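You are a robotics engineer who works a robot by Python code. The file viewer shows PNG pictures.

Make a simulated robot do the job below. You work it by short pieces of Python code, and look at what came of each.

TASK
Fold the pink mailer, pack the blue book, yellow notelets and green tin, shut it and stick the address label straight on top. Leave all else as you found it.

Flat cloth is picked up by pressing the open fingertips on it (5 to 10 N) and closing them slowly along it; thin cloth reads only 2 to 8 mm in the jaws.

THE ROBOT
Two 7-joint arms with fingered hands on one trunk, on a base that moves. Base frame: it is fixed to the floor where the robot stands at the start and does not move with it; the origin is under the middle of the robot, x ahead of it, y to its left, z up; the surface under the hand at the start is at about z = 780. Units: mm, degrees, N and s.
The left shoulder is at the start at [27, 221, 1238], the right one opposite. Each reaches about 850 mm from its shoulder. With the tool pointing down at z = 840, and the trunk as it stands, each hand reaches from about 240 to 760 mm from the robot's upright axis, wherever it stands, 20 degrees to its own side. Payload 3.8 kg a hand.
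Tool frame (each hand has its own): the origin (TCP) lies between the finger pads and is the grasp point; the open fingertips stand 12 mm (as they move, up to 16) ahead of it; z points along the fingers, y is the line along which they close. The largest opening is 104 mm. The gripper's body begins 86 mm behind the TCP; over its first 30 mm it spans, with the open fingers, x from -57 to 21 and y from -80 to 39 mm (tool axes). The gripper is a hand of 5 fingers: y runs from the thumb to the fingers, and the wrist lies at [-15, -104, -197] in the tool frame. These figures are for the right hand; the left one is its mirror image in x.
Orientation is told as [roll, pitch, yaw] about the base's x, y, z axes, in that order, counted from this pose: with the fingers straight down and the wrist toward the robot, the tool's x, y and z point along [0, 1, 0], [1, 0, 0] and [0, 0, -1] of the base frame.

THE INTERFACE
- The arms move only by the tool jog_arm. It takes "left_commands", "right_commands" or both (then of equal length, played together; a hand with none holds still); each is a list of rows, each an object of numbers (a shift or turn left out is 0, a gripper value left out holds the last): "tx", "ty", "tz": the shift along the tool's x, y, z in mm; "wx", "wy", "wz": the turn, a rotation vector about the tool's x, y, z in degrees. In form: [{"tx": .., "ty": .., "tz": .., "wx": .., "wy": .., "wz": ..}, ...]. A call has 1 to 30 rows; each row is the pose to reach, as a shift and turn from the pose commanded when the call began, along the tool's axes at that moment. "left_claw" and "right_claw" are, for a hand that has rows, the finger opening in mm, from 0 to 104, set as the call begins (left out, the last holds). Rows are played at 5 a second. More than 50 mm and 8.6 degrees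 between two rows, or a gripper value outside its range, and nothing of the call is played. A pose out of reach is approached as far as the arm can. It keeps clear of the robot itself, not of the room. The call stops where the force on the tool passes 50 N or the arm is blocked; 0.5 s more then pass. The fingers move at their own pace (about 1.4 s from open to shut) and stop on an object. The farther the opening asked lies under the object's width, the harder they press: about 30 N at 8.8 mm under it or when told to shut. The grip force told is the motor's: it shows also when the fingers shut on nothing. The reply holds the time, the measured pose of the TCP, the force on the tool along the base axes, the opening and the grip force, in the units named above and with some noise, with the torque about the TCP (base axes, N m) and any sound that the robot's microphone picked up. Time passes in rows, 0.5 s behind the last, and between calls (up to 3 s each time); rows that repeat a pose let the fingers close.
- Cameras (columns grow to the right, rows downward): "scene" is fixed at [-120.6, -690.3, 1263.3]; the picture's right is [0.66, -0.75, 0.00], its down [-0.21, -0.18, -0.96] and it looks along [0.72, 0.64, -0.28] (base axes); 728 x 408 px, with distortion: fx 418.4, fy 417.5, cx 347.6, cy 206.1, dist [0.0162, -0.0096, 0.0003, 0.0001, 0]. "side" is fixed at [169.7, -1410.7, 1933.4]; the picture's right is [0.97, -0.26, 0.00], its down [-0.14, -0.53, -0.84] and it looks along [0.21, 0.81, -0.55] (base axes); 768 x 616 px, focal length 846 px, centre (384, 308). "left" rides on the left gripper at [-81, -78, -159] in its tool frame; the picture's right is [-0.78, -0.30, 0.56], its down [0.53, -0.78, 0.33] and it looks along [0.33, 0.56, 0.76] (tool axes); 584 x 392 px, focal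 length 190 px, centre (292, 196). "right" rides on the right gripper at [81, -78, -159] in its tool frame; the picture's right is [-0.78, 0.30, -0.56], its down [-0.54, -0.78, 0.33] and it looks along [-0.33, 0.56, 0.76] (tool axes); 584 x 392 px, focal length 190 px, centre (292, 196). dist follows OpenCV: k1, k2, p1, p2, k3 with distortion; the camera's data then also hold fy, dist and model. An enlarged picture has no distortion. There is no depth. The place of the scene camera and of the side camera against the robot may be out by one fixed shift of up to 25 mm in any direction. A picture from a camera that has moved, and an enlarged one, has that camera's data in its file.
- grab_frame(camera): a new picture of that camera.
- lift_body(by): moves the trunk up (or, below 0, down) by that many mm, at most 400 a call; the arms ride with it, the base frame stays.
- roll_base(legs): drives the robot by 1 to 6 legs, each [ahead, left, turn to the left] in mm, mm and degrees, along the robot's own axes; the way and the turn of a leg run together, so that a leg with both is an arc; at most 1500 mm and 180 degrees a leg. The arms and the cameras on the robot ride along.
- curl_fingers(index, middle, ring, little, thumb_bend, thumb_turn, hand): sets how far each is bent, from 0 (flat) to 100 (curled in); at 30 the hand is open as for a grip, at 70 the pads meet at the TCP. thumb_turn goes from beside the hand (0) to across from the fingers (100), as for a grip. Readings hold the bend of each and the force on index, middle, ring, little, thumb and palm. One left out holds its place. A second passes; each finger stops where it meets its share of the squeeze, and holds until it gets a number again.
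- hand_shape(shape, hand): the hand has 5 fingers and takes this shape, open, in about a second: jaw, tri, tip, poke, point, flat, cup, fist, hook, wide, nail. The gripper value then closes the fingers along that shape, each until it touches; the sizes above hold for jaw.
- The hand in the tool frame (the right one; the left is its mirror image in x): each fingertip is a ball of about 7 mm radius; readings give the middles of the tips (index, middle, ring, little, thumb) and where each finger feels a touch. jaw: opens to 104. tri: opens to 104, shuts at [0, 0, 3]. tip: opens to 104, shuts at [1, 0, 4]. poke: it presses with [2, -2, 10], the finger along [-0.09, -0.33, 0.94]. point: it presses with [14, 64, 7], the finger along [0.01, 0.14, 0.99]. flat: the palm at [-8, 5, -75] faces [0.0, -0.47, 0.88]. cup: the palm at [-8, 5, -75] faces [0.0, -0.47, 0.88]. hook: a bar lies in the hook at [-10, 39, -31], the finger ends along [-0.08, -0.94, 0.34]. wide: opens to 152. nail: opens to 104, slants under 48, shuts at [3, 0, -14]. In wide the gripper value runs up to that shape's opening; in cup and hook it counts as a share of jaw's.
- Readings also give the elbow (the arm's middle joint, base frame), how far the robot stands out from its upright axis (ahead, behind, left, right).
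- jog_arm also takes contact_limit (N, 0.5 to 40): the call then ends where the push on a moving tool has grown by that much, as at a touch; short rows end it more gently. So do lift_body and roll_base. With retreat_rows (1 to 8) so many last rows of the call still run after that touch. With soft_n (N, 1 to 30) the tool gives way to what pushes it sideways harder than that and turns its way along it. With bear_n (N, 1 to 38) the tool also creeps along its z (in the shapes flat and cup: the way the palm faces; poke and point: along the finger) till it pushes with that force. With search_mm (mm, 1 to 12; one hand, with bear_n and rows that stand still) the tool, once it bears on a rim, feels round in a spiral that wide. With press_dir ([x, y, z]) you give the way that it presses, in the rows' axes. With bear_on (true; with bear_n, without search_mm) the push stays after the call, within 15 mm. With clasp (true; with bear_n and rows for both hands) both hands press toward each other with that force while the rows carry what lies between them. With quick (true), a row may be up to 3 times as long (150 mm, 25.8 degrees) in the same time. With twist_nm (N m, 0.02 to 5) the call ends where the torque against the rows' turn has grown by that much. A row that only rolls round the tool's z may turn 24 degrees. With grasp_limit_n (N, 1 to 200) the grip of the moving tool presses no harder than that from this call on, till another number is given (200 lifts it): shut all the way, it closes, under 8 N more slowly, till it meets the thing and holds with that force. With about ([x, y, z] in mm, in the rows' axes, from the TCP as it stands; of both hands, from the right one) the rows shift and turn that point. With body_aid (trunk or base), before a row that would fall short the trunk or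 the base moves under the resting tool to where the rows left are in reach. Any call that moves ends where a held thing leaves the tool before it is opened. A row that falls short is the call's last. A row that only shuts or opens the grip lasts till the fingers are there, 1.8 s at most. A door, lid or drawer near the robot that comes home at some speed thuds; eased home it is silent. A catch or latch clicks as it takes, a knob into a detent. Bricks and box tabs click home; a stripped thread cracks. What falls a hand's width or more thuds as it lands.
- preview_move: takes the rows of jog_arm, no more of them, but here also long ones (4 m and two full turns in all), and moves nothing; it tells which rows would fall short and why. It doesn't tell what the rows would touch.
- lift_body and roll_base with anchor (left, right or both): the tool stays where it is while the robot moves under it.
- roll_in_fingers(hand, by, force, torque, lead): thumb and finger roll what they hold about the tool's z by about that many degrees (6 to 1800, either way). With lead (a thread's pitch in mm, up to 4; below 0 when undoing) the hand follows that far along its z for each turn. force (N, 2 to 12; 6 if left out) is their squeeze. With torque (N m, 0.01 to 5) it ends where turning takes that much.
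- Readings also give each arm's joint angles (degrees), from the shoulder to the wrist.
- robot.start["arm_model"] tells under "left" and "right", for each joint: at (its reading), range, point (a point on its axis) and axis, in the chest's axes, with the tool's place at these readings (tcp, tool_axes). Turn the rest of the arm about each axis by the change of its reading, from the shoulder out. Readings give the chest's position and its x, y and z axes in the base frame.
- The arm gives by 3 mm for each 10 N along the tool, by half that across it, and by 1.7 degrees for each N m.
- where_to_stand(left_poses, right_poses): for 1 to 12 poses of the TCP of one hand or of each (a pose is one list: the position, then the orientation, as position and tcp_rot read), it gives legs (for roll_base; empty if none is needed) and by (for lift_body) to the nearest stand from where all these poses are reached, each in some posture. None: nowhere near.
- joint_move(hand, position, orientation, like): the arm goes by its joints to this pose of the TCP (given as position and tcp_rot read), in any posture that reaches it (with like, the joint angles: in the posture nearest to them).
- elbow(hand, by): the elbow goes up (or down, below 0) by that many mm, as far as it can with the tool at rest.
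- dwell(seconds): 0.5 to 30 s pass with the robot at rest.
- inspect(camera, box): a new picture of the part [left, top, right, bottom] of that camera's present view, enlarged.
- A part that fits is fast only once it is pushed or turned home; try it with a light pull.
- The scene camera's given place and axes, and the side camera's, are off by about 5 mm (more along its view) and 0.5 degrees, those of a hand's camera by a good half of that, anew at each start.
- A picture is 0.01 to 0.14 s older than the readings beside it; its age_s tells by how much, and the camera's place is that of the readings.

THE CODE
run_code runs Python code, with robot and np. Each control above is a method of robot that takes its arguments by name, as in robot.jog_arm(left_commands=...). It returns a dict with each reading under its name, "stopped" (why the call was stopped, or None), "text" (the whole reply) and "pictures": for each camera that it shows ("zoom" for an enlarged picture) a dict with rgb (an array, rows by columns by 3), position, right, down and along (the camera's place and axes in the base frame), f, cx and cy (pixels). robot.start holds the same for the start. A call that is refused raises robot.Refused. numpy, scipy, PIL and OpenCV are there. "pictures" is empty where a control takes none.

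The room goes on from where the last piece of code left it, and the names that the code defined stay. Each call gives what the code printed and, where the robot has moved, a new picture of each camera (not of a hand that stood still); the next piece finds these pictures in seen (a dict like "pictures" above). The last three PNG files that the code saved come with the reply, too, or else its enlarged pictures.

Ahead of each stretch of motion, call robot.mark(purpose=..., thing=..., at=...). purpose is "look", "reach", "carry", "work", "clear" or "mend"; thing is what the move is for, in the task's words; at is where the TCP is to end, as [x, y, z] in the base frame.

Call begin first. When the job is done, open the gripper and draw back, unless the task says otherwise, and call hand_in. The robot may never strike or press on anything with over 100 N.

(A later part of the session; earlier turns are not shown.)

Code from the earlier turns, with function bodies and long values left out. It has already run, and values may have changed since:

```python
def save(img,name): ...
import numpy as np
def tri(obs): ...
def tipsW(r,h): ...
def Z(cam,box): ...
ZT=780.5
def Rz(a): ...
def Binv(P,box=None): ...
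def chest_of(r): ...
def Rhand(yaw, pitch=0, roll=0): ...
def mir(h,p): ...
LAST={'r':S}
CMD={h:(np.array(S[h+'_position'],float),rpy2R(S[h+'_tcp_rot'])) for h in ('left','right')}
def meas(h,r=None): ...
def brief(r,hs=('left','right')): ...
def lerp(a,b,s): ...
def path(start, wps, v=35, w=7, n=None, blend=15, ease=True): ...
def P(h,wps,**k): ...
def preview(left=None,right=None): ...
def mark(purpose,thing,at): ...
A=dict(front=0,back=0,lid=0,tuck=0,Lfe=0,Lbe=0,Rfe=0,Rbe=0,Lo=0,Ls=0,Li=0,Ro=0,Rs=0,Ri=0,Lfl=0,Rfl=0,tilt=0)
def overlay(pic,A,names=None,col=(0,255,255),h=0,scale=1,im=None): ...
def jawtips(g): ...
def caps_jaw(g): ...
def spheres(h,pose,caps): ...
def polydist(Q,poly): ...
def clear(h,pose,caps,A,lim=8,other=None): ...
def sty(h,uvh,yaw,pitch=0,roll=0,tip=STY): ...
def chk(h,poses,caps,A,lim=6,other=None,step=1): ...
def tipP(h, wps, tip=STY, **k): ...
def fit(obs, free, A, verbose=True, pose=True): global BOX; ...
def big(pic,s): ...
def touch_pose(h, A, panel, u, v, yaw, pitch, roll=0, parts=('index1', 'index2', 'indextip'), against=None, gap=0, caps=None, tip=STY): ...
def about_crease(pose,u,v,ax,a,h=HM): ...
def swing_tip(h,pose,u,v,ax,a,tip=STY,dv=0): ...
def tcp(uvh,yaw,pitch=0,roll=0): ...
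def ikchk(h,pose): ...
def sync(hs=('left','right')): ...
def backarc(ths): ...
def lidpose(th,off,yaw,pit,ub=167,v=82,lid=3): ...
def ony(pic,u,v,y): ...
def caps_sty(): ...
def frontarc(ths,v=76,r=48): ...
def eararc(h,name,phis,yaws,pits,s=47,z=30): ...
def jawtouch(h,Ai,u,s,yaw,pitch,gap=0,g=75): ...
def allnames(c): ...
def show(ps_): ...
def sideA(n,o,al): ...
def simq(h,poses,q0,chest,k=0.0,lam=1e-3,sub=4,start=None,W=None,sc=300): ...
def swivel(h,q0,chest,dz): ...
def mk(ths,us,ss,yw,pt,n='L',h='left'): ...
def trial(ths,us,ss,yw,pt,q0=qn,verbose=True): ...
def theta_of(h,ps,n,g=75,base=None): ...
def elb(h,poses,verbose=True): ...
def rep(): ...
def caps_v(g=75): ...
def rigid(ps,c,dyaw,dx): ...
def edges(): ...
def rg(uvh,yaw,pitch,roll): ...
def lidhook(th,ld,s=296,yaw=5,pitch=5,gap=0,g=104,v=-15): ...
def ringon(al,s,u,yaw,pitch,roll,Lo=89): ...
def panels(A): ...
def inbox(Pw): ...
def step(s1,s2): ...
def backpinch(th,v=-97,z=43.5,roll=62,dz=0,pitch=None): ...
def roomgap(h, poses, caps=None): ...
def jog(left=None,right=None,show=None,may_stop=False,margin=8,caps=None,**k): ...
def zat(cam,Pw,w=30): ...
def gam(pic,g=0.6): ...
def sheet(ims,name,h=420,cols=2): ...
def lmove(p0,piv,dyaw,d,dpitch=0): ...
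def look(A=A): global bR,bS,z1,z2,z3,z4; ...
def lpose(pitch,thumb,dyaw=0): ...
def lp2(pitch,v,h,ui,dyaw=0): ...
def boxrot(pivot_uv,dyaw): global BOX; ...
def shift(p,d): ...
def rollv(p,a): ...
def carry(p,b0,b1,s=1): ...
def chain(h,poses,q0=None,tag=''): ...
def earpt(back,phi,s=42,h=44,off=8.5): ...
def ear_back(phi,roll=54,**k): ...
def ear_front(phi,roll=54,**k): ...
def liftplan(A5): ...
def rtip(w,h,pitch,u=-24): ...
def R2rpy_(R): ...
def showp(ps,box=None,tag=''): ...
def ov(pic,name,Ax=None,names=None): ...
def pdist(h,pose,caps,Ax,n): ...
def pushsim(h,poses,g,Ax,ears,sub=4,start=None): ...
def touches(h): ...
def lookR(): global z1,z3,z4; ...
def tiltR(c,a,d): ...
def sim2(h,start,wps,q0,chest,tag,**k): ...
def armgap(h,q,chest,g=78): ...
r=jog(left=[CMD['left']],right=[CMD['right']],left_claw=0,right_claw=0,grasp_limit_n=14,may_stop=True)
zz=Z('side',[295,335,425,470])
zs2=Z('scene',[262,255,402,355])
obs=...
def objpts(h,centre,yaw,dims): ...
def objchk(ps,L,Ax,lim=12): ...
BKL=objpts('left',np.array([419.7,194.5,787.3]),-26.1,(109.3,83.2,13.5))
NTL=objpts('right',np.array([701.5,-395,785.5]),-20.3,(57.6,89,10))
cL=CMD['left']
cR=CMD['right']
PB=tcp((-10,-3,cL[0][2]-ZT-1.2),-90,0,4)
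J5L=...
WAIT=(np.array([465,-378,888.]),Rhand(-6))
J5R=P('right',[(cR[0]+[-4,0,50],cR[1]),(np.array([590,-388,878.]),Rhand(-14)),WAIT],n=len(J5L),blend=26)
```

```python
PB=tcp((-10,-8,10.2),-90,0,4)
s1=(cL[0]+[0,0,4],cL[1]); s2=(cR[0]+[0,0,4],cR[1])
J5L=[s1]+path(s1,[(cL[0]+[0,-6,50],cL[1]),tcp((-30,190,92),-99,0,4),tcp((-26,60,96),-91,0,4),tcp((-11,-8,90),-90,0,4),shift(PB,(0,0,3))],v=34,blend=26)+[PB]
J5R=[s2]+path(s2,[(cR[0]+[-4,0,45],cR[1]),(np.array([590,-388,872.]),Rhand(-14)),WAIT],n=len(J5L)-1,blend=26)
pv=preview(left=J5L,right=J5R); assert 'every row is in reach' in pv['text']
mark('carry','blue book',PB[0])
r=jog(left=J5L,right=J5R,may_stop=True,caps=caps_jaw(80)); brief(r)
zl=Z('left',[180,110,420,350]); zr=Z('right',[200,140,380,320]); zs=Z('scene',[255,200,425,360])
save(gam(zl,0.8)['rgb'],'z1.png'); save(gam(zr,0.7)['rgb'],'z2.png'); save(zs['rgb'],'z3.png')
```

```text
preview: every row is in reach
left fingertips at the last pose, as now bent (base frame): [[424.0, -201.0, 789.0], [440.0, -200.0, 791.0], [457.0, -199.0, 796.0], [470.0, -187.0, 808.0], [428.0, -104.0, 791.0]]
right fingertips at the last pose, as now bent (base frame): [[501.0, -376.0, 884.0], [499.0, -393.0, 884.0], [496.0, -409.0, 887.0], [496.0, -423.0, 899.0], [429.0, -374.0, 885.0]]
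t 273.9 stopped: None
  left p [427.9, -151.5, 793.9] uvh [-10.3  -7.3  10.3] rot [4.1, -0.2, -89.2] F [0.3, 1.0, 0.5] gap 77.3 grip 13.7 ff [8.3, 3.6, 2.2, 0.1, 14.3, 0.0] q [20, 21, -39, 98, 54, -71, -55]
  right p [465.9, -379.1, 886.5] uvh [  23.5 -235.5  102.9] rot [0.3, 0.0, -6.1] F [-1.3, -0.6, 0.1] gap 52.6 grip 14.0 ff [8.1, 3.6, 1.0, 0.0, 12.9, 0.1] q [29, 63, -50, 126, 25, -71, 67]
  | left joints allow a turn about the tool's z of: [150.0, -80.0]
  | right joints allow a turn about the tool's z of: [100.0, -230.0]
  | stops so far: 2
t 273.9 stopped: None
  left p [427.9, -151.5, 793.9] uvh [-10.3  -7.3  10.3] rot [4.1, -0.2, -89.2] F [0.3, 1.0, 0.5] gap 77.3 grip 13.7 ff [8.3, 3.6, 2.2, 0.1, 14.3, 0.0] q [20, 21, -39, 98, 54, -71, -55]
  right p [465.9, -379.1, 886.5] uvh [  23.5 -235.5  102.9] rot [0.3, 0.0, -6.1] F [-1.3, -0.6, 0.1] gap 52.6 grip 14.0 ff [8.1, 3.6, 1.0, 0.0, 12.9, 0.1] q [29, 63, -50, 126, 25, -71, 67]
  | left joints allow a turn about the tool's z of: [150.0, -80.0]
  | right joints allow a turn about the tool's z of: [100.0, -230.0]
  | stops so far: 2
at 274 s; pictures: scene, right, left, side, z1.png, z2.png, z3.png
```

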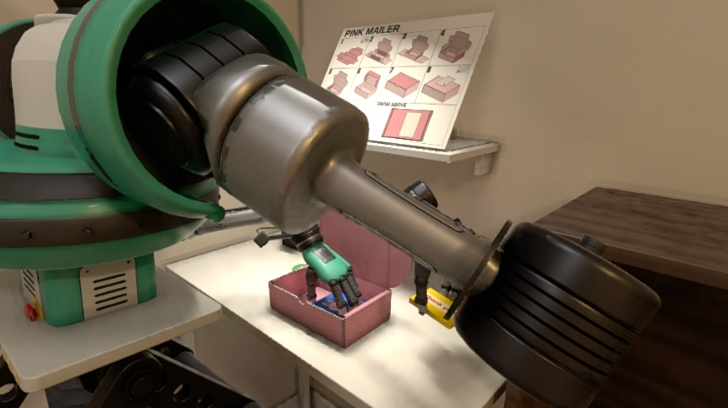

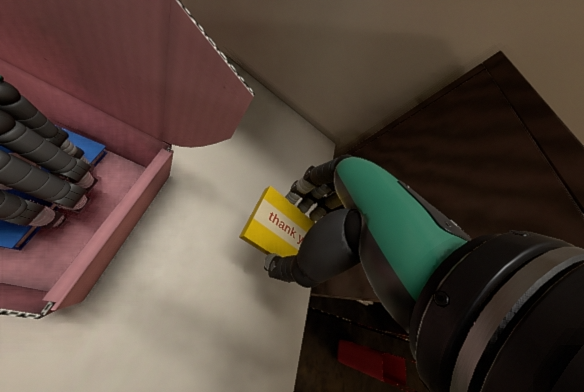

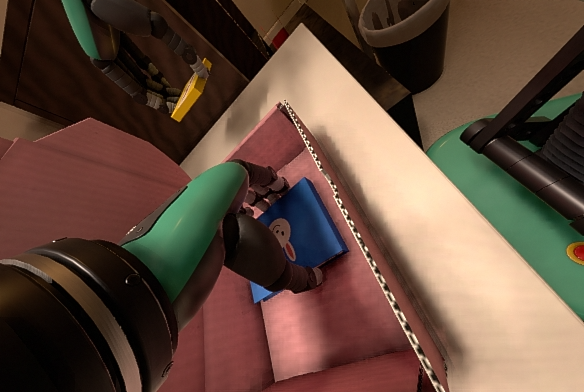

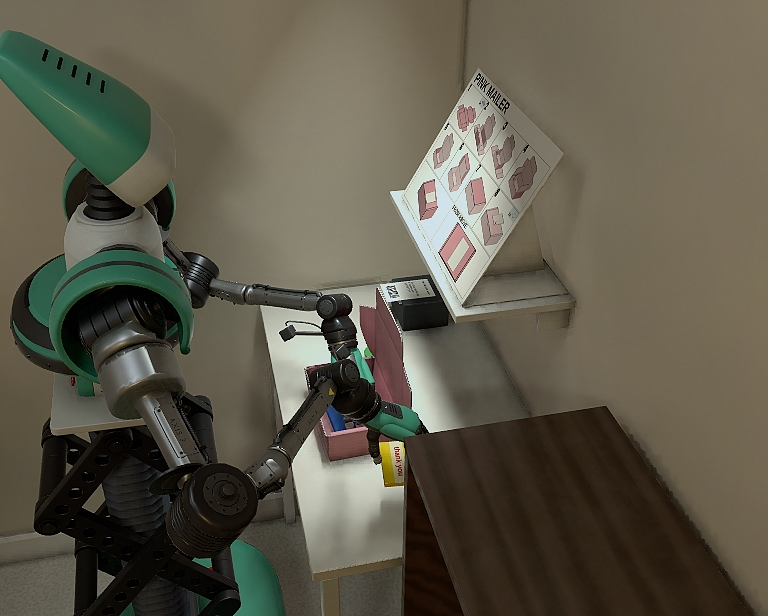

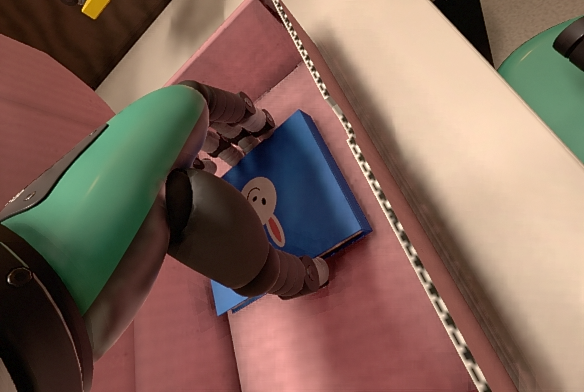

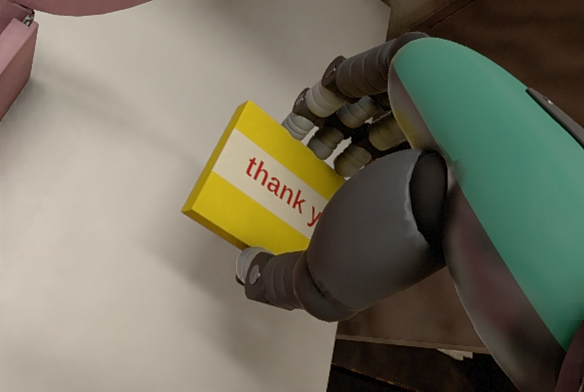

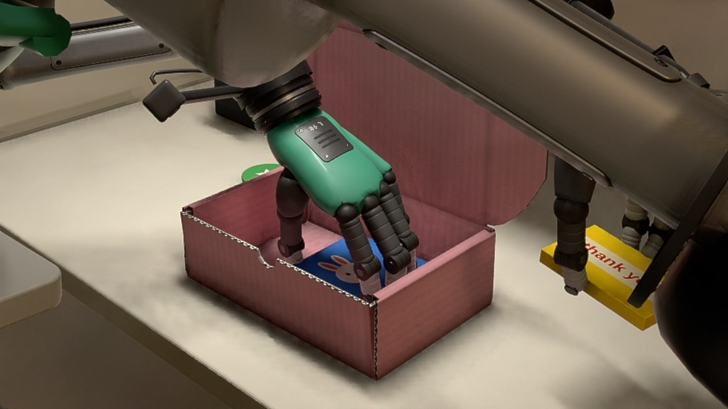

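```python
sync(); ch=chest_of(LAST['r']); cL=CMD['left']; cR=CMD['right']
Rt=Rhand(-68); TN=(np.array([536,48.5,792.3])+Rt@np.array([-2.5,0,0]),Rt)
h0=(cL[0]+[0,0,1],cL[1])
J6L=[h0]+path(h0,[tcp((-14,-6,92),-90,0,4),tcp((-30,120,98),-84,0,3),tcp((5,232,75),-75,0,1),(TN[0]+[-8,22,42],TN[1]),TN],v=36,blend=28)
PN=tcp((-3,0,24.6),0)
body=P('right',[tcp((-8,-150,104),-3),tcp((-8,-8,98),0),shift(PN,(-1,0,40)),shift(PN,(0,0,3))],v=30,blend=24)+[PN]
n0=len(J6L)-len(body); print(len(J6L),len(body))
J6R=[cR]*max(0,n0)+body; J6L+= [J6L[-1]]*max(0,-n0)
for i,(a,b) in enumerate(zip(J6L,J6R)):
    c=clear('left',a,caps_jaw(96),A,12,('right',b,caps_jaw(55))); c2=clear('right',b,caps_jaw(55),A,10)
    N,Pt,Rr=spheres('left',a,caps_jaw(96)); dN=(np.linalg.norm(Pt[:,None]-(b[0]+NTL@b[1].T)[None],axis=-1).min(1)-Rr).min()
    print(i,Binv(a[0]).round(),Binv(b[0]).round(),round(dN),{k[0]+'|'+k[1]:v for k,v in list(c.items())[:3] if k[1] not in ('book',)},{k[0]+'|'+k[1]:v for k,v in list(c2.items())[:3]})
objchk(J6R,NTL,A); chain('left',J6L); chain('right',J6R); print(roomgap('left',J6L),roomgap('right',J6R,caps_jaw(58)))
```

```text
15 13
0 [-10.  -8.  11.] [  22. -234.  105.] 125 {'indextip|base': -0.2, 'thumbtip|base': -0.1, 'middletip|base': 0.6} {}
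1 [-11.  -8.  29.] [  22. -234.  105.] 121 {'wmotor|tuck': 4.1} {}
2 [-13.  -7.  64.] [  17. -221.  105.] 107 {'wmotor|tuck': 10.4} {}
3 [-16.  11.  91.] [   8. -194.  104.] 103 {} {}
4 [-21.  46.  94.] [  -1. -168.  104.] 113 {} {}
5 [-25.  81.  96.] [  -7. -140.  104.] 121 {} {}
6 [-27. 116.  97.] [  -8. -112.  102.] 129 {} {}
7 [-21. 150.  92.] [ -8. -84. 101.] 136 {} {}
8 [-10. 183.  85.] [ -8. -56. 100.] 141 {'little1|Lfl': 4.1, 'little2|Lfl': 5.1, 'littletip|Lfl': 8.8} {}
9 [  1. 216.  78.] [ -8. -28.  99.] 145 {} {}
10 [ 31. 226.  68.] [-6. -5. 85.] 135 {} {}
11 [ 64. 218.  58.] [-4. -0. 57.] 131 {} {}
12 [ 91. 207.  41.] [-3.  0. 37.] 135 {} {}
13 [ 97. 196.  19.] [-3.  0. 28.] 129 {'middletip|tin': 7.5, 'thumbtip|table': 11.3, 'middletip|table': 11.3} {}
14 [ 99. 190.   9.] [-3.  0. 25.] 126 {'middletip|table': 0.5, 'thumbtip|table': 0.5, 'indextip|table': 0.8} {}
 15 elbow [102. 147. 976.] [ 183.  258. 1026.] q [ 26.  30. -21.  78.  67. -72. -62.] margin [ 74.  44. 108.  27.  88.  34. 110.] err 0.0 maxstep 8.0
 15 elbow [ 149. -635. 1000.] [ 228. -470. 1106.] q [ 34.  22. -71. 107.   1. -83.  72.] margin [ 96.  45.  76.  14. 139.  22. 100.] err 0.0 maxstep 6.0
{'cab': (303.3, 'middle1', 0), 'shelf': (71.4, 'wmotor', 12), 'wallL': (41.6, 'elbow', 9), 'wallB': (183.8, 'little1', 14), 'disp': (45.5, 'palm', 14), 'table': (80.8, 'palm', 14)} {'cab': (88.3, 'palm', 1), 'shelf': (155.6, 'palm', 2), 'wallL': (417.6, 'cam', 12), 'wallB': (259.2, 'middle1', 1), 'disp': (266.0, 'index1', 14), 'table': (96.7, 'palm', 14)}
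at 274 s; pictures: scene, side
```

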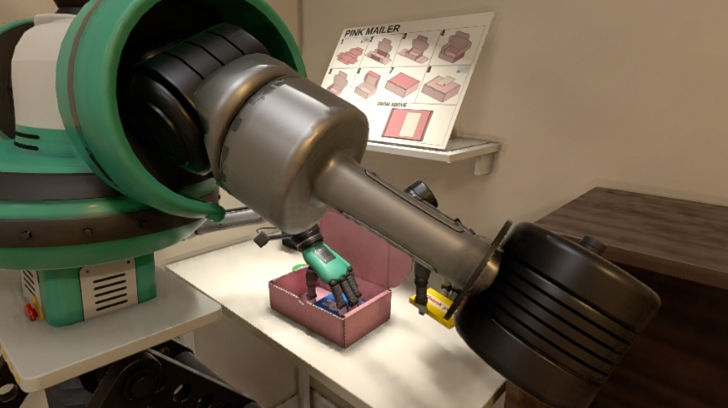

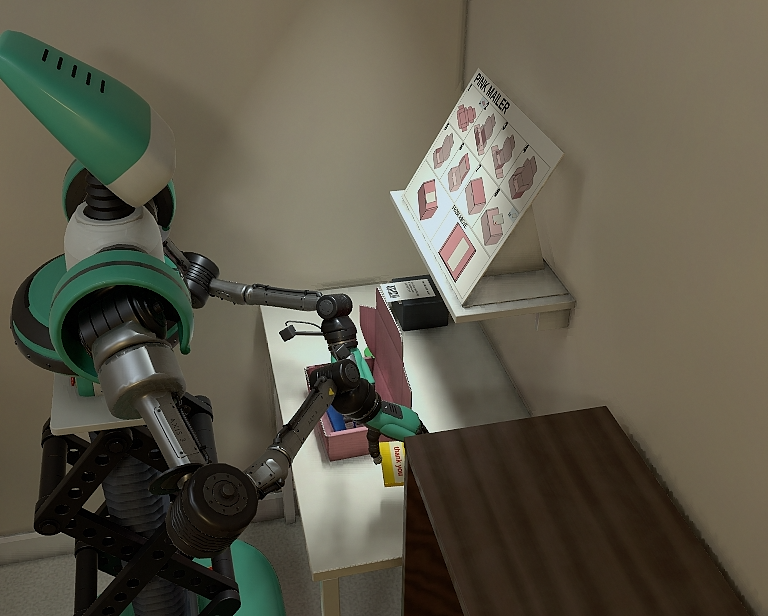

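```python
J6L=[h0]+path(h0,[tcp((-16,-6,92),-90,0,4),tcp((-38,110,98),-84,0,3),tcp((-24,228,80),-77,0,1),tcp((50,238,62),-72),(TN[0]+[-6,18,40],TN[1]),TN],v=36,blend=28)
n0=len(J6L)-len(body); J6R=[cR]*min(2,n0)+body+[body[-1]]*max(0,n0-2)
body=P('right',[tcp((-8,-150,104),-3),tcp((-8,-8,98),0),shift(PN,(-1,0,40)),shift(PN,(0,0,3))],n=len(J6L)-3,blend=24)+[PN]; J6R=[cR]*2+body
fine=[lerp(a,b,s) for a,b in zip(J6L[:-1],J6L[1:]) for s in (0,0.5)]
m=[min([(v,k) for k,v in clear('left',p,caps_jaw(96),A,40).items() if k[1] in('Lfl','Lo','Ls','lid')] or [(99,0)]) for p in fine[6:]]; print(min(m)); assert min(m)[0]>10
print(len(J6L),len(J6R),roomgap('left',J6L))
pv=preview(left=J6L,right=J6R); assert 'every row is in reach' in pv['text']
mark('carry','yellow notelets',PN[0])
r=jog(left=J6L,right=J6R,left_claw=95,may_stop=True,caps=caps_jaw(95)); brief(r)
zl=Z('left',[200,130,400,330]); zr=Z('right',[160,120,380,340]); zs=Z('scene',[255,200,425,360])
save(gam(zl,0.8)['rgb'],'z1.png'); save(gam(zr,0.7)['rgb'],'z2.png'); save(zs['rgb'],'z3.png')
```

```text
(14.5, ('indextip', 'Ls'))
16 16 {'cab': (303.3, 'middle1', 0), 'shelf': (70.5, 'wmotor', 13), 'wallL': (32.9, 'elbow', 9), 'wallB': (183.8, 'little1', 15), 'disp': (45.5, 'palm', 15), 'table': (80.8, 'palm', 15)}
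preview: every row is in reach
left fingertips at the last pose, as now bent (base frame): [[546.0, 2.0, 788.0], [561.0, 9.0, 788.0], [576.0, 14.0, 792.0], [590.0, 23.0, 805.0], [517.0, 90.0, 789.0]]
right fingertips at the last pose, as now bent (base frame): [[469.0, -138.0, 804.0], [469.0, -155.0, 804.0], [468.0, -171.0, 808.0], [479.0, -187.0, 820.0], [402.0, -144.0, 805.0]]
t 277.5 stopped: None
  left p [533.5, 47.3, 791.3] uvh [ 98.9 189.6   7.7] rot [0.1, 0.0, -68.2] F [0.3, 0.6, 2.2] gap 96.2 grip 0.1 ff [0.0, 1.8, 0.0, 0.1, 0.0, 0.0] q [26, 31, -22, 77, 68, -71, -62]
  right p [435.7, -141.7, 809.2] uvh [-2.3  2.4 25.6] rot [-0.2, -0.5, 1.3] F [0.6, 1.3, 3.4] gap 52.2 grip 13.9 ff [7.2, 3.9, 4.9, 0.1, 13.3, 0.0] q [34, 22, -72, 107, 1, -83, 72]
  | left joints allow a turn about the tool's z of: [80.0, -230.0]
  | right joints allow a turn about the tool's z of: [60.0, -230.0]
  | stops so far: 2
t 277.5 stopped: None
  left p [533.5, 47.3, 791.3] uvh [ 98.9 189.6   7.7] rot [0.1, 0.0, -68.2] F [0.3, 0.6, 2.2] gap 96.2 grip 0.1 ff [0.0, 1.8, 0.0, 0.1, 0.0, 0.0] q [26, 31, -22, 77, 68, -71, -62]
  right p [435.7, -141.7, 809.2] uvh [-2.3  2.4 25.6] rot [-0.2, -0.5, 1.3] F [0.6, 1.3, 3.4] gap 52.2 grip 13.9 ff [7.2, 3.9, 4.9, 0.1, 13.3, 0.0] q [34, 22, -72, 107, 1, -83, 72]
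  | left joints allow a turn about the tool's z of: [80.0, -230.0]
  | right joints allow a turn about the tool's z of: [60.0, -230.0]
  | stops so far: 2
at 277 s; pictures: scene, right, left, side, z1.png, z2.png, z3.png
```

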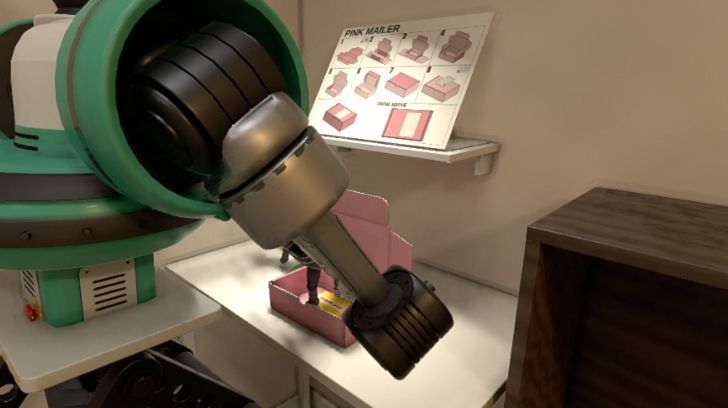

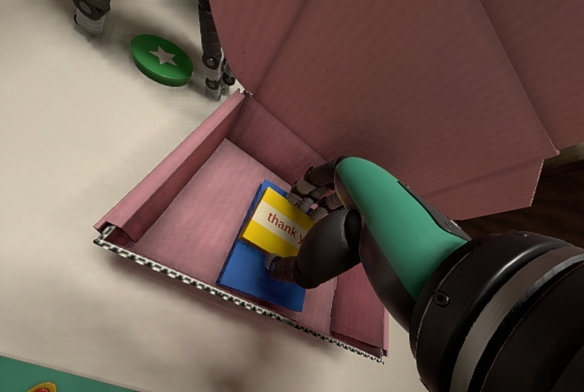

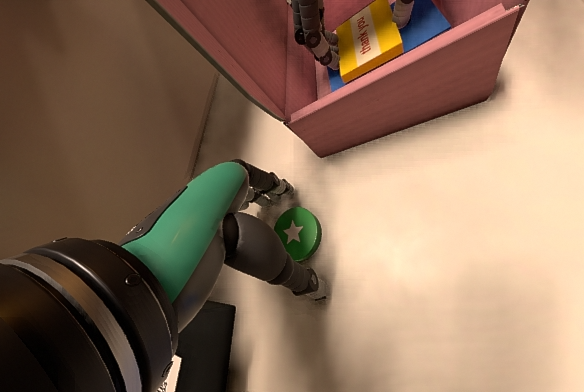

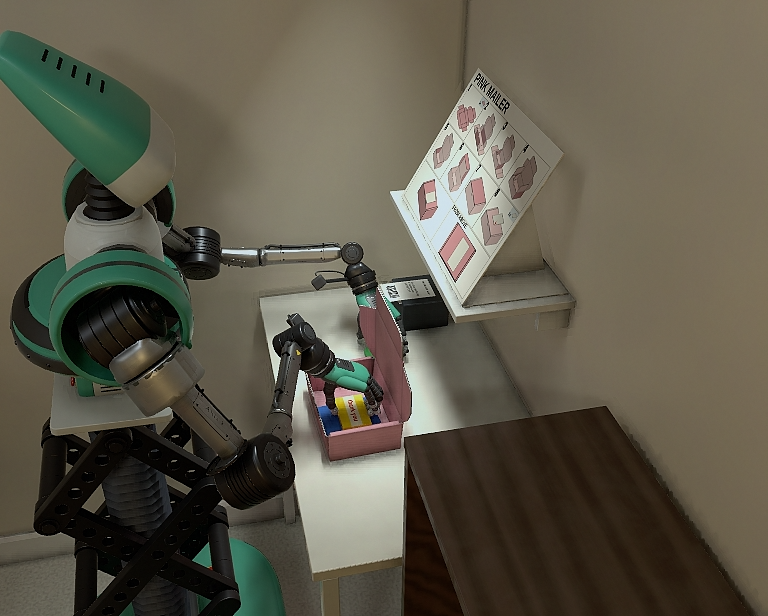

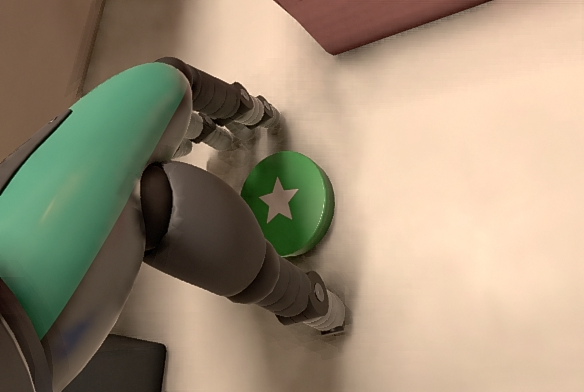

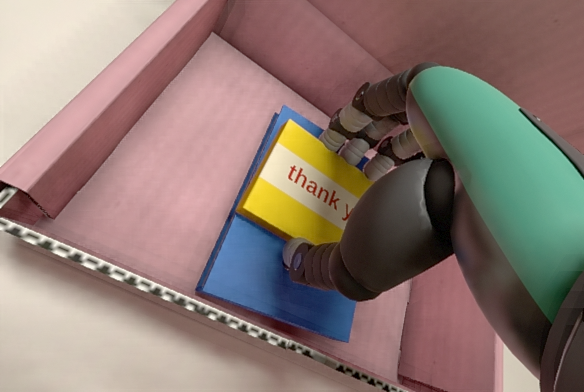

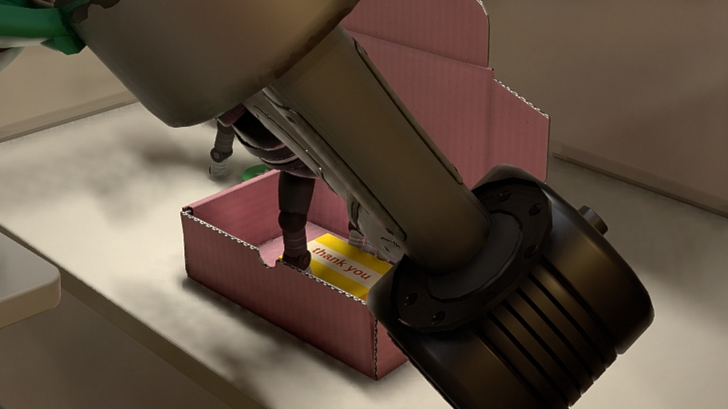

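```python
sync(); r=LAST['r']; ch=chest_of(r)
A['Rfl']=0; GF=80
def flapA(psi,phL,phR,base=None):
    a=dict(base or A); a['lid']=(180-psi)-a['back']; a['Lfl']=phL; a['Rfl']=phR; return a
def flappose(h,Ai,l,d,yaw,pitch,roll,gap=0,g=None):
    g=g or GF; sg=1 if h=='left' else -1; n='Lfl' if h=='left' else 'Rfl'
    return touch_pose(h,Ai,n,131.7+l,sg*(96.5+d),-sg*yaw,pitch,-sg*roll,parts=('indextip',),gap=gap,caps=caps_jaw(g),tip=jawtips(g)[0])
def rpt(h,ps,As,g,lim=9,other=None):
    for i,(p,a) in enumerate(zip(ps,As)):
        c=clear(h,p,caps_jaw(g),a,lim,other[i] if other else None)
        print(i,Binv(p[0]+p[1]@mir(h,jawtips(g)[0])).round(0),{k[0]+'|'+k[1]:v for k,v in list(c.items())[:6] if k[1] not in('book','tin','notes')})
phs=[0,15,30,45,60,75,88,97]; yw=[60,56,50,43,35,27,20,15]; ro=[0,4,9,14,19,24,28,30]; pt=[-5]*8
As=[flapA(89,23,p) for p in phs]
FR=[flappose('right',a,98,42,y,p_,r_) for a,y,p_,r_ in zip(As,yw,pt,ro)]
rpt('right',FR,As,GF)
pss=[80,70,60,50,43,37]
As2=[flapA(s,97,97) for s in pss]
SR=[flappose('right',a,98,42,15,-5-0*(89-s),30) for a,s in zip(As2,pss)]
rpt('right',SR,As2,GF)
preR=flappose('right',As[0],98,42,60,-5,0,gap=7)
ps,q=sim2('right',CMD['right'],[tcp((-8,0,95),0),tcp((-15,-150,140),25),shift(preR,(-10,-38,14)),preR],r['right_joint angles'],ch,'toflap',blend=25)
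ps,q=sim2('right',preR,FR,q,ch,'fold',blend=0); ps,q=sim2('right',FR[-1],SR,q,ch,'swing',blend=0)
```

```text
0 [  84. -138.  159.] {'index2|Rfl': -0.8, 'indextip|Rfl': 0.0}
1 [  72. -139.  159.] {'indextip|Rfl': -0.0, 'index2|Rfl': 0.1}
2 [  62. -137.  158.] {'indextip|Rfl': 0.0, 'index2|Rfl': 1.0}
3 [  51. -132.  158.] {'indextip|Rfl': -0.0, 'index2|Rfl': 2.0, 'wmotor|cab': 18.0}
4 [  43. -125.  158.] {'indextip|Rfl': -0.0, 'index2|Rfl': 2.9, 'wmotor|cab': 19.8}
5 [  37. -116.  158.] {'indextip|Rfl': -0.0, 'index2|Rfl': 3.6}
6 [  33. -106.  158.] {'indextip|Rfl': -0.0, 'index2|Rfl': 4.2}
7 [  32. -100.  158.] {'indextip|Rfl': -0.0, 'index2|Rfl': 4.3}
0 [  18. -100.  150.] {'indextip|Rfl': -0.0, 'index2|Rfl': 4.2}
1 [   3. -100.  138.] {'indextip|Rfl': -0.0, 'index2|Rfl': 4.0}
2 [  -9. -100.  124.] {'indextip|Rfl': -0.0, 'index2|Rfl': 3.8}
3 [ -19. -100.  108.] {'indextip|Rfl': -0.0, 'index2|Rfl': 3.7}
4 [ -24. -100.   96.] {'indextip|Rfl': -0.0, 'index2|Rfl': 3.6}
5 [ -27. -100.   86.] {'indextip|Rfl': -0.0, 'index2|Rfl': 3.5, 'middletip|Rs': 7.2, 'middletip|Ro': 8.0}
toflap 14 elbow [ 158. -648. 1002.] [ 227. -471. 1147.] end [ 195. -623. 1125.] q [ 47.  59. -52. 106.  86. -54. -28.] margin [101.  46.  77.  11.  74.  24. 101.] err 0.0 step 16.0
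fold 10 elbow [ 134. -653. 1128.] [ 188. -628. 1144.] end [ 134. -651. 1133.] q [ 29.  70. -49. 130.  53. -35.  52.] margin [ 95.  76.  96.  14.  77.  62. 120.] err 0.0 step 12.0
swing 5 elbow [ 101. -658. 1125.] [ 127. -654. 1139.] end [ 101. -655. 1125.] q [ 13.  72. -51. 131.  30. -26.  63.] margin [ 79.  74.  96.  11. 114.  81. 109.] err 0.0 step 7.0
at 277 s; pictures: scene, side
```

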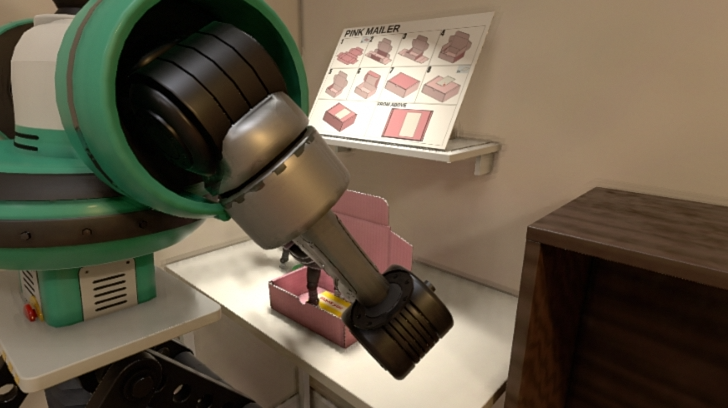

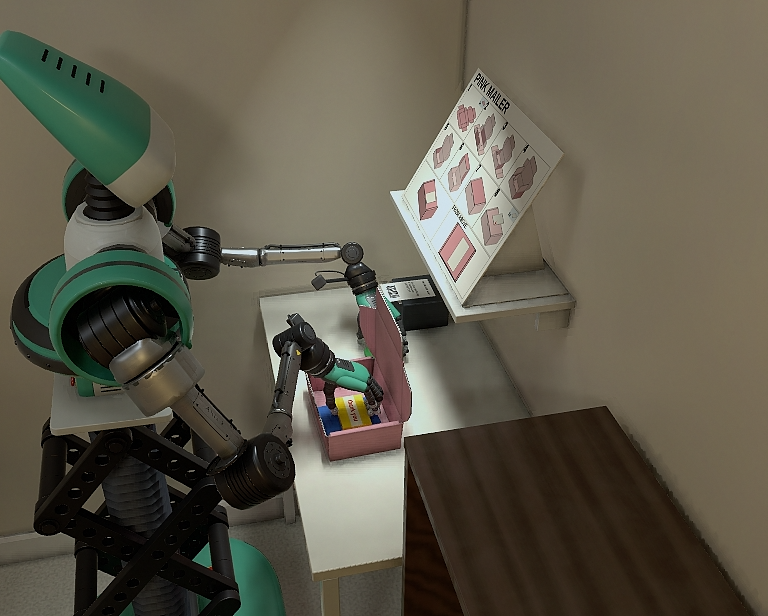

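```python
cL=CMD['left']
PT=tcp((0,-6,23.5+11.3),-80)
psT,qT=sim2('left',cL,[(cL[0]+[-3,10,45],cL[1]),tcp((45,232,70),-72),tcp((-22,215,92),-77),tcp((-30,100,100),-80),tcp((-6,-6,95),-80),PT],r['left_joint angles'],ch,'tin in',blend=25)
print({k:v for k,v in clear('left',PT,caps_jaw(53),A,30).items() if k[1] in('lid','tuck','Lfl','back')})
phl=[23,35,48,61,75,88,97]; ywl=[52,48,42,35,27,20,15]; rol=[6,10,14,19,24,28,30]
Al=[flapA(89,p,80) for p in phl]
FL=[flappose('left',a,98,42,y,-5,r_) for a,y,r_ in zip(Al,ywl,rol)]
rpt('left',FL,Al,GF)
SL=[flappose('left',a,98,42,15,-5,30) for a in As2]
preL=flappose('left',Al[0],98,42,52,-5,6,gap=7)
for dx in (0,-60,-100,-130):
    c_=(ch[0]+np.array([dx,0,0.]),ch[1]); print('--',dx)
    q=qT
    for s in np.linspace(0,1,5)[1:]: q=simq('left',[PT],q,(ch[0]+np.array([dx*s,0,0.]),ch[1]))[-1][0]
    ps,q=sim2('left',PT,[tcp((-10,-4,98),-80),tcp((-35,150,135),-66),shift(preL,(-12,40,14)),preL],q,c_,'toflap',blend=25)
    ps,q=sim2('left',preL,FL,q,c_,'fold',blend=0); ps,q=sim2('left',FL[-1],SL,q,c_,'swing',blend=0)
```

```text
tin in 15 elbow [ 93. 150. 979.] [ 182.  267. 1033.] end [169. 150. 979.] q [ 22.  22. -38. 100.  53. -72. -41.] margin [ 71.  45. 109.  27.  87.  35. 112.] err 0.0 step 7.0
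{('wmotor', 'tuck'): 6.7, ('wmotor', 'lid'): 15.0, ('little1', 'lid'): 15.6, ('wmotor', 'Lfl'): 15.8, ('palm', 'lid'): 15.9, ('little2', 'lid'): 16.6, ('little2', 'back'): 19.1, ('littletip', 'back'): 19.4, ('littletip', 'lid'): 23.6, ('little1', 'back'): 26.1, ('wrist', 'lid'): 29.2}
0 [ 67. 138. 159.] {'indextip|Lfl': 0.0, 'index2|Lfl': 0.4}
1 [ 58. 136. 158.] {'indextip|Lfl': 0.0, 'index2|Lfl': 1.2}
2 [ 50. 131. 158.] {'indextip|Lfl': -0.0, 'index2|Lfl': 2.0}
3 [ 43. 124. 158.] {'indextip|Lfl': -0.0, 'index2|Lfl': 2.9}
4 [ 37. 116. 158.] {'indextip|Lfl': -0.0, 'index2|Lfl': 3.6}
5 [ 33. 106. 158.] {'indextip|Lfl': -0.0, 'index2|Lfl': 4.2}
6 [ 32. 100. 158.] {'indextip|Lfl': -0.0, 'index2|Lfl': 4.3}
-- 0
toflap 12 elbow [ 97. 152. 981.] [ 175.  259. 1028.] end [ 136.  242. 1020.] q [ 16.  40.  -8. 110.  70. -78. -27.] margin [ 72.  45. 110.  19.  90.  35. 132.] err 0.0 step 7.0
fold 8 elbow [ 41. 200. 979.] [ 127.  243. 1018.] end [ 41. 200. 979.] q [ -7.  29.   0. 130.  53. -68.  15.] margin [ 59.  52. 140.  14.  94.  37. 148.] err 0.0 step 7.0
swing 5 elbow [-41. 190. 980.] [ 27. 200. 993.] end [-41. 190. 993.] q [-25.  27.   1. 131.  52. -56.   5.] margin [ 41.  50. 145.  11. 111.  48. 158.] err 0.0 step 6.0
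-- -60
toflap 12 elbow [ 87. 128. 995.] [ 155.  236. 1030.] end [ 128.  216. 1025.] q [ 29.  34. -13.  96.  68. -80. -31.] margin [ 85.  40. 110.  32.  93.  33. 126.] err 0.0 step 6.0
fold 8 elbow [ 39. 188. 975.] [ 120.  218. 1021.] end [ 39. 188. 975.] q [  6.  27.  -4. 118.  53. -70.  13.] margin [ 72.  50. 135.  26.  96.  35. 143.] err 0.0 step 7.0
swing 5 elbow [-40. 185. 973.] [ 26. 189. 974.] end [-40. 185. 973.] q [-11.  26.  -3. 121.  52. -59.   6.] margin [ 55.  49. 143.  21. 111.  46. 159.] err 0.0 step 5.0
-- -100
toflap 12 elbow [  80.  110. 1010.] [ 141.  219. 1039.] end [ 121.  199. 1036.] q [ 37.  30. -16.  85.  66. -80. -35.] margin [ 92.  37. 111.  42.  95.  33. 122.] err 0.0 step 6.0
fold 8 elbow [ 35. 179. 979.] [ 114.  202. 1031.] end [ 35. 179. 979.] q [ 14.  25.  -7. 109.  53. -70.  11.] margin [ 80.  48. 132.  35.  98.  35. 140.] err 0.0 step 7.0
swing 5 elbow [-40. 180. 968.] [ 23. 182. 976.] end [-40. 180. 968.] q [ -3.  25.  -5. 114.  52. -60.   5.] margin [ 63.  48. 140.  29. 111.  46. 161.] err 0.0 step 5.0
-- -130
toflap 12 elbow [  74.   94. 1021.] [ 131.  206. 1051.] end [ 116.  185. 1049.] q [ 43.  27. -18.  75.  66. -79. -39.] margin [ 98.  33. 111.  49.  96.  33. 117.] err 0.0 step 7.0
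fold 8 elbow [ 31. 172. 985.] [ 108.  190. 1043.] end [ 31. 172. 985.] q [ 20.  24.  -9. 102.  53. -69.  10.] margin [ 86.  47. 130.  42.  98.  36. 136.] err 0.0 step 8.0
swing 5 elbow [-41. 174. 968.] [ 20. 178. 982.] end [-41. 176. 968.] q [  4.  25.  -7. 108.  53. -61.   5.] margin [ 70.  47. 138.  35. 111.  46. 162.] err 0.0 step 5.0
at 277 s; pictures: none, as the robot has not moved
```

```python
cR=CMD['right']; cL=CMD['left']
preR=flappose('right',As[0],98,42,60,-5,0,gap=8)
h0=(cR[0]+[0,0,1.5],cR[1])
J7R=[h0]+path(h0,[tcp((-10,0,95),0),tcp((-22,-150,140),25),shift(preR,(-12,-46,16)),shift(preR,(4,-20,8)),preR],blend=25,v=34,w=7)
fine=[lerp(a,b,s) for a,b in zip(J7R[:-1],J7R[1:]) for s in (0,0.5)]
m=[min([(v,k,i) for k,v in clear('right',p,caps_jaw(68),A,40).items() if k[1] not in('book','tin','notes','table','base')] or [(99,0,0)]) for i,p in enumerate(fine)]; print(sorted(m)[:8])
print(roomgap('right',J7R,caps_jaw(68))); chain('right',J7R)
J7L=[(cL[0]+[0,0,0.7],cL[1])]*len(J7R)
pv=preview(left=J7L,right=J7R)
```

```text
[(5.6, ('index2', 'Rfl'), 29), (7.1, ('index2', 'Rfl'), 28), (10.6, ('indextip', 'Rfl'), 27), (12.0, ('middle2', 'Rfl'), 20), (12.6, ('middle2', 'Rfl'), 19), (13.7, ('middle1', 'lid'), 0), (14.4, ('middle1', 'lid'), 1), (14.5, ('middle2', 'Rfl'), 21)]
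{'cab': (31.2, 'wmotor', 13), 'shelf': (67.8, 'palm', 14), 'wallL': (418.2, 'cam', 1), 'wallB': (201.9, 'little1', 14), 'disp': (266.0, 'index1', 0), 'table': (98.1, 'palm', 0)}
 16 elbow [ 153. -651. 1000.] [ 226. -470. 1152.] q [ 47.  59. -52. 106.  86. -54. -28.] margin [100.  46.  76.  10.  72.  23. 100.] err 0.0 maxstep 16.0
preview: every row is in reach
left fingertips at the last pose, as now bent (base frame): [[548.0, -3.0, 788.0], [564.0, 2.0, 789.0], [579.0, 7.0, 793.0], [594.0, 14.0, 811.0], [513.0, 100.0, 790.0]]
right fingertips at the last pose, as now bent (base frame): [[526.0, -292.0, 942.0], [540.0, -300.0, 942.0], [555.0, -309.0, 946.0], [572.0, -309.0, 958.0], [498.0, -353.0, 937.0]]
at 277 s; pictures: scene, side
```

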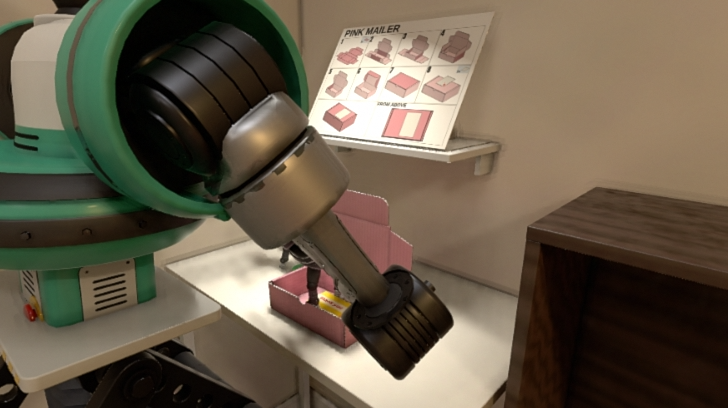

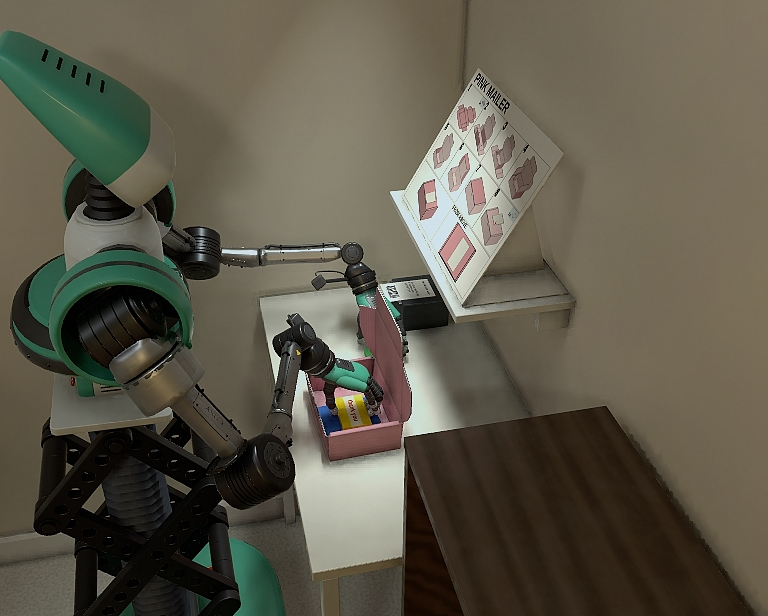

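```python
J7R=[h0]+path(h0,[tcp((-12,0,95),0),tcp((-28,-152,140),25),shift(preR,(-14,-52,16)),shift(preR,(4,-22,8)),preR],blend=25,v=34,w=7)
fine=[lerp(a,b,s) for a,b in zip(J7R[:-1],J7R[1:]) for s in (0,0.5)]
m=[min([(v,k,i) for k,v in clear('right',p,caps_jaw(80),A,40).items() if k[1] not in('book','tin','notes','table','base')] or [(99,0,0)]) for i,p in enumerate(fine)]; print(sorted(m)[:6]); assert min(m)[0]>6
J7L=[(cL[0]+[0,0,0.7],cL[1])]*len(J7R)
mark('reach','green tin',cL[0])
r=jog(left=J7L,right=J7R,left_claw=43,right_claw=80,grasp_limit_n=200,may_stop=True,caps=caps_jaw(80)); brief(r)
zl=Z('left',[200,130,400,330]); zz=Z('side',[295,275,445,470]); zs=Z('scene',[255,180,435,360])
save(gam(zl,0.8)['rgb'],'z1.png'); save(overlay(zz,A),'z2.png'); save(overlay(zs,A),'z3.png')
```

```text
[(7.9, ('index2', 'Rfl'), 29), (8.2, ('thumbtip', 'front'), 3), (9.0, ('thumbtip', 'front'), 2), (9.1, ('index2', 'Rfl'), 28), (9.4, ('thumbtip', 'front'), 1), (9.8, ('thumbtip', 'front'), 0)]
t 281.1 stopped: None
  left p [534.3, 48.1, 792.4] uvh [ 99.7 190.3   8.8] rot [0.1, 0.1, -68.2] F [-0.2, -0.4, 1.8] gap 45.5 grip 8.7 ff [4.9, 4.5, 0.0, 0.0, 8.8, 0.0] q [26, 31, -22, 78, 68, -71, -62]
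  right p [514.9, -324.0, 943.0] uvh [  73.5 -181.3  159.4] rot [0.0, -4.9, 61.3] F [0.4, -0.1, 0.1] gap 79.2 grip 0.2 ff [0.1, 0.0, 0.0, 0.0, 0.0, 0.0] q [48, 59, -52, 106, 86, -54, -28]
  | left joints allow a turn about the tool's z of: [80.0, -230.0]
  | right joints allow a turn about the tool's z of: [170.0, -160.0]
  | stops so far: 2
t 281.1 stopped: None
  left p [534.3, 48.1, 792.4] uvh [ 99.7 190.3   8.8] rot [0.1, 0.1, -68.2] F [-0.2, -0.4, 1.8] gap 45.5 grip 8.7 ff [4.9, 4.5, 0.0, 0.0, 8.8, 0.0] q [26, 31, -22, 78, 68, -71, -62]
  right p [514.9, -324.0, 943.0] uvh [  73.5 -181.3  159.4] rot [0.0, -4.9, 61.3] F [0.4, -0.1, 0.1] gap 79.2 grip 0.2 ff [0.1, 0.0, 0.0, 0.0, 0.0, 0.0] q [48, 59, -52, 106, 86, -54, -28]
  | left joints allow a turn about the tool's z of: [80.0, -230.0]
  | right joints allow a turn about the tool's z of: [170.0, -160.0]
  | stops so far: 2
at 281 s; pictures: scene, right, left, side, z1.png, z2.png, z3.png
```

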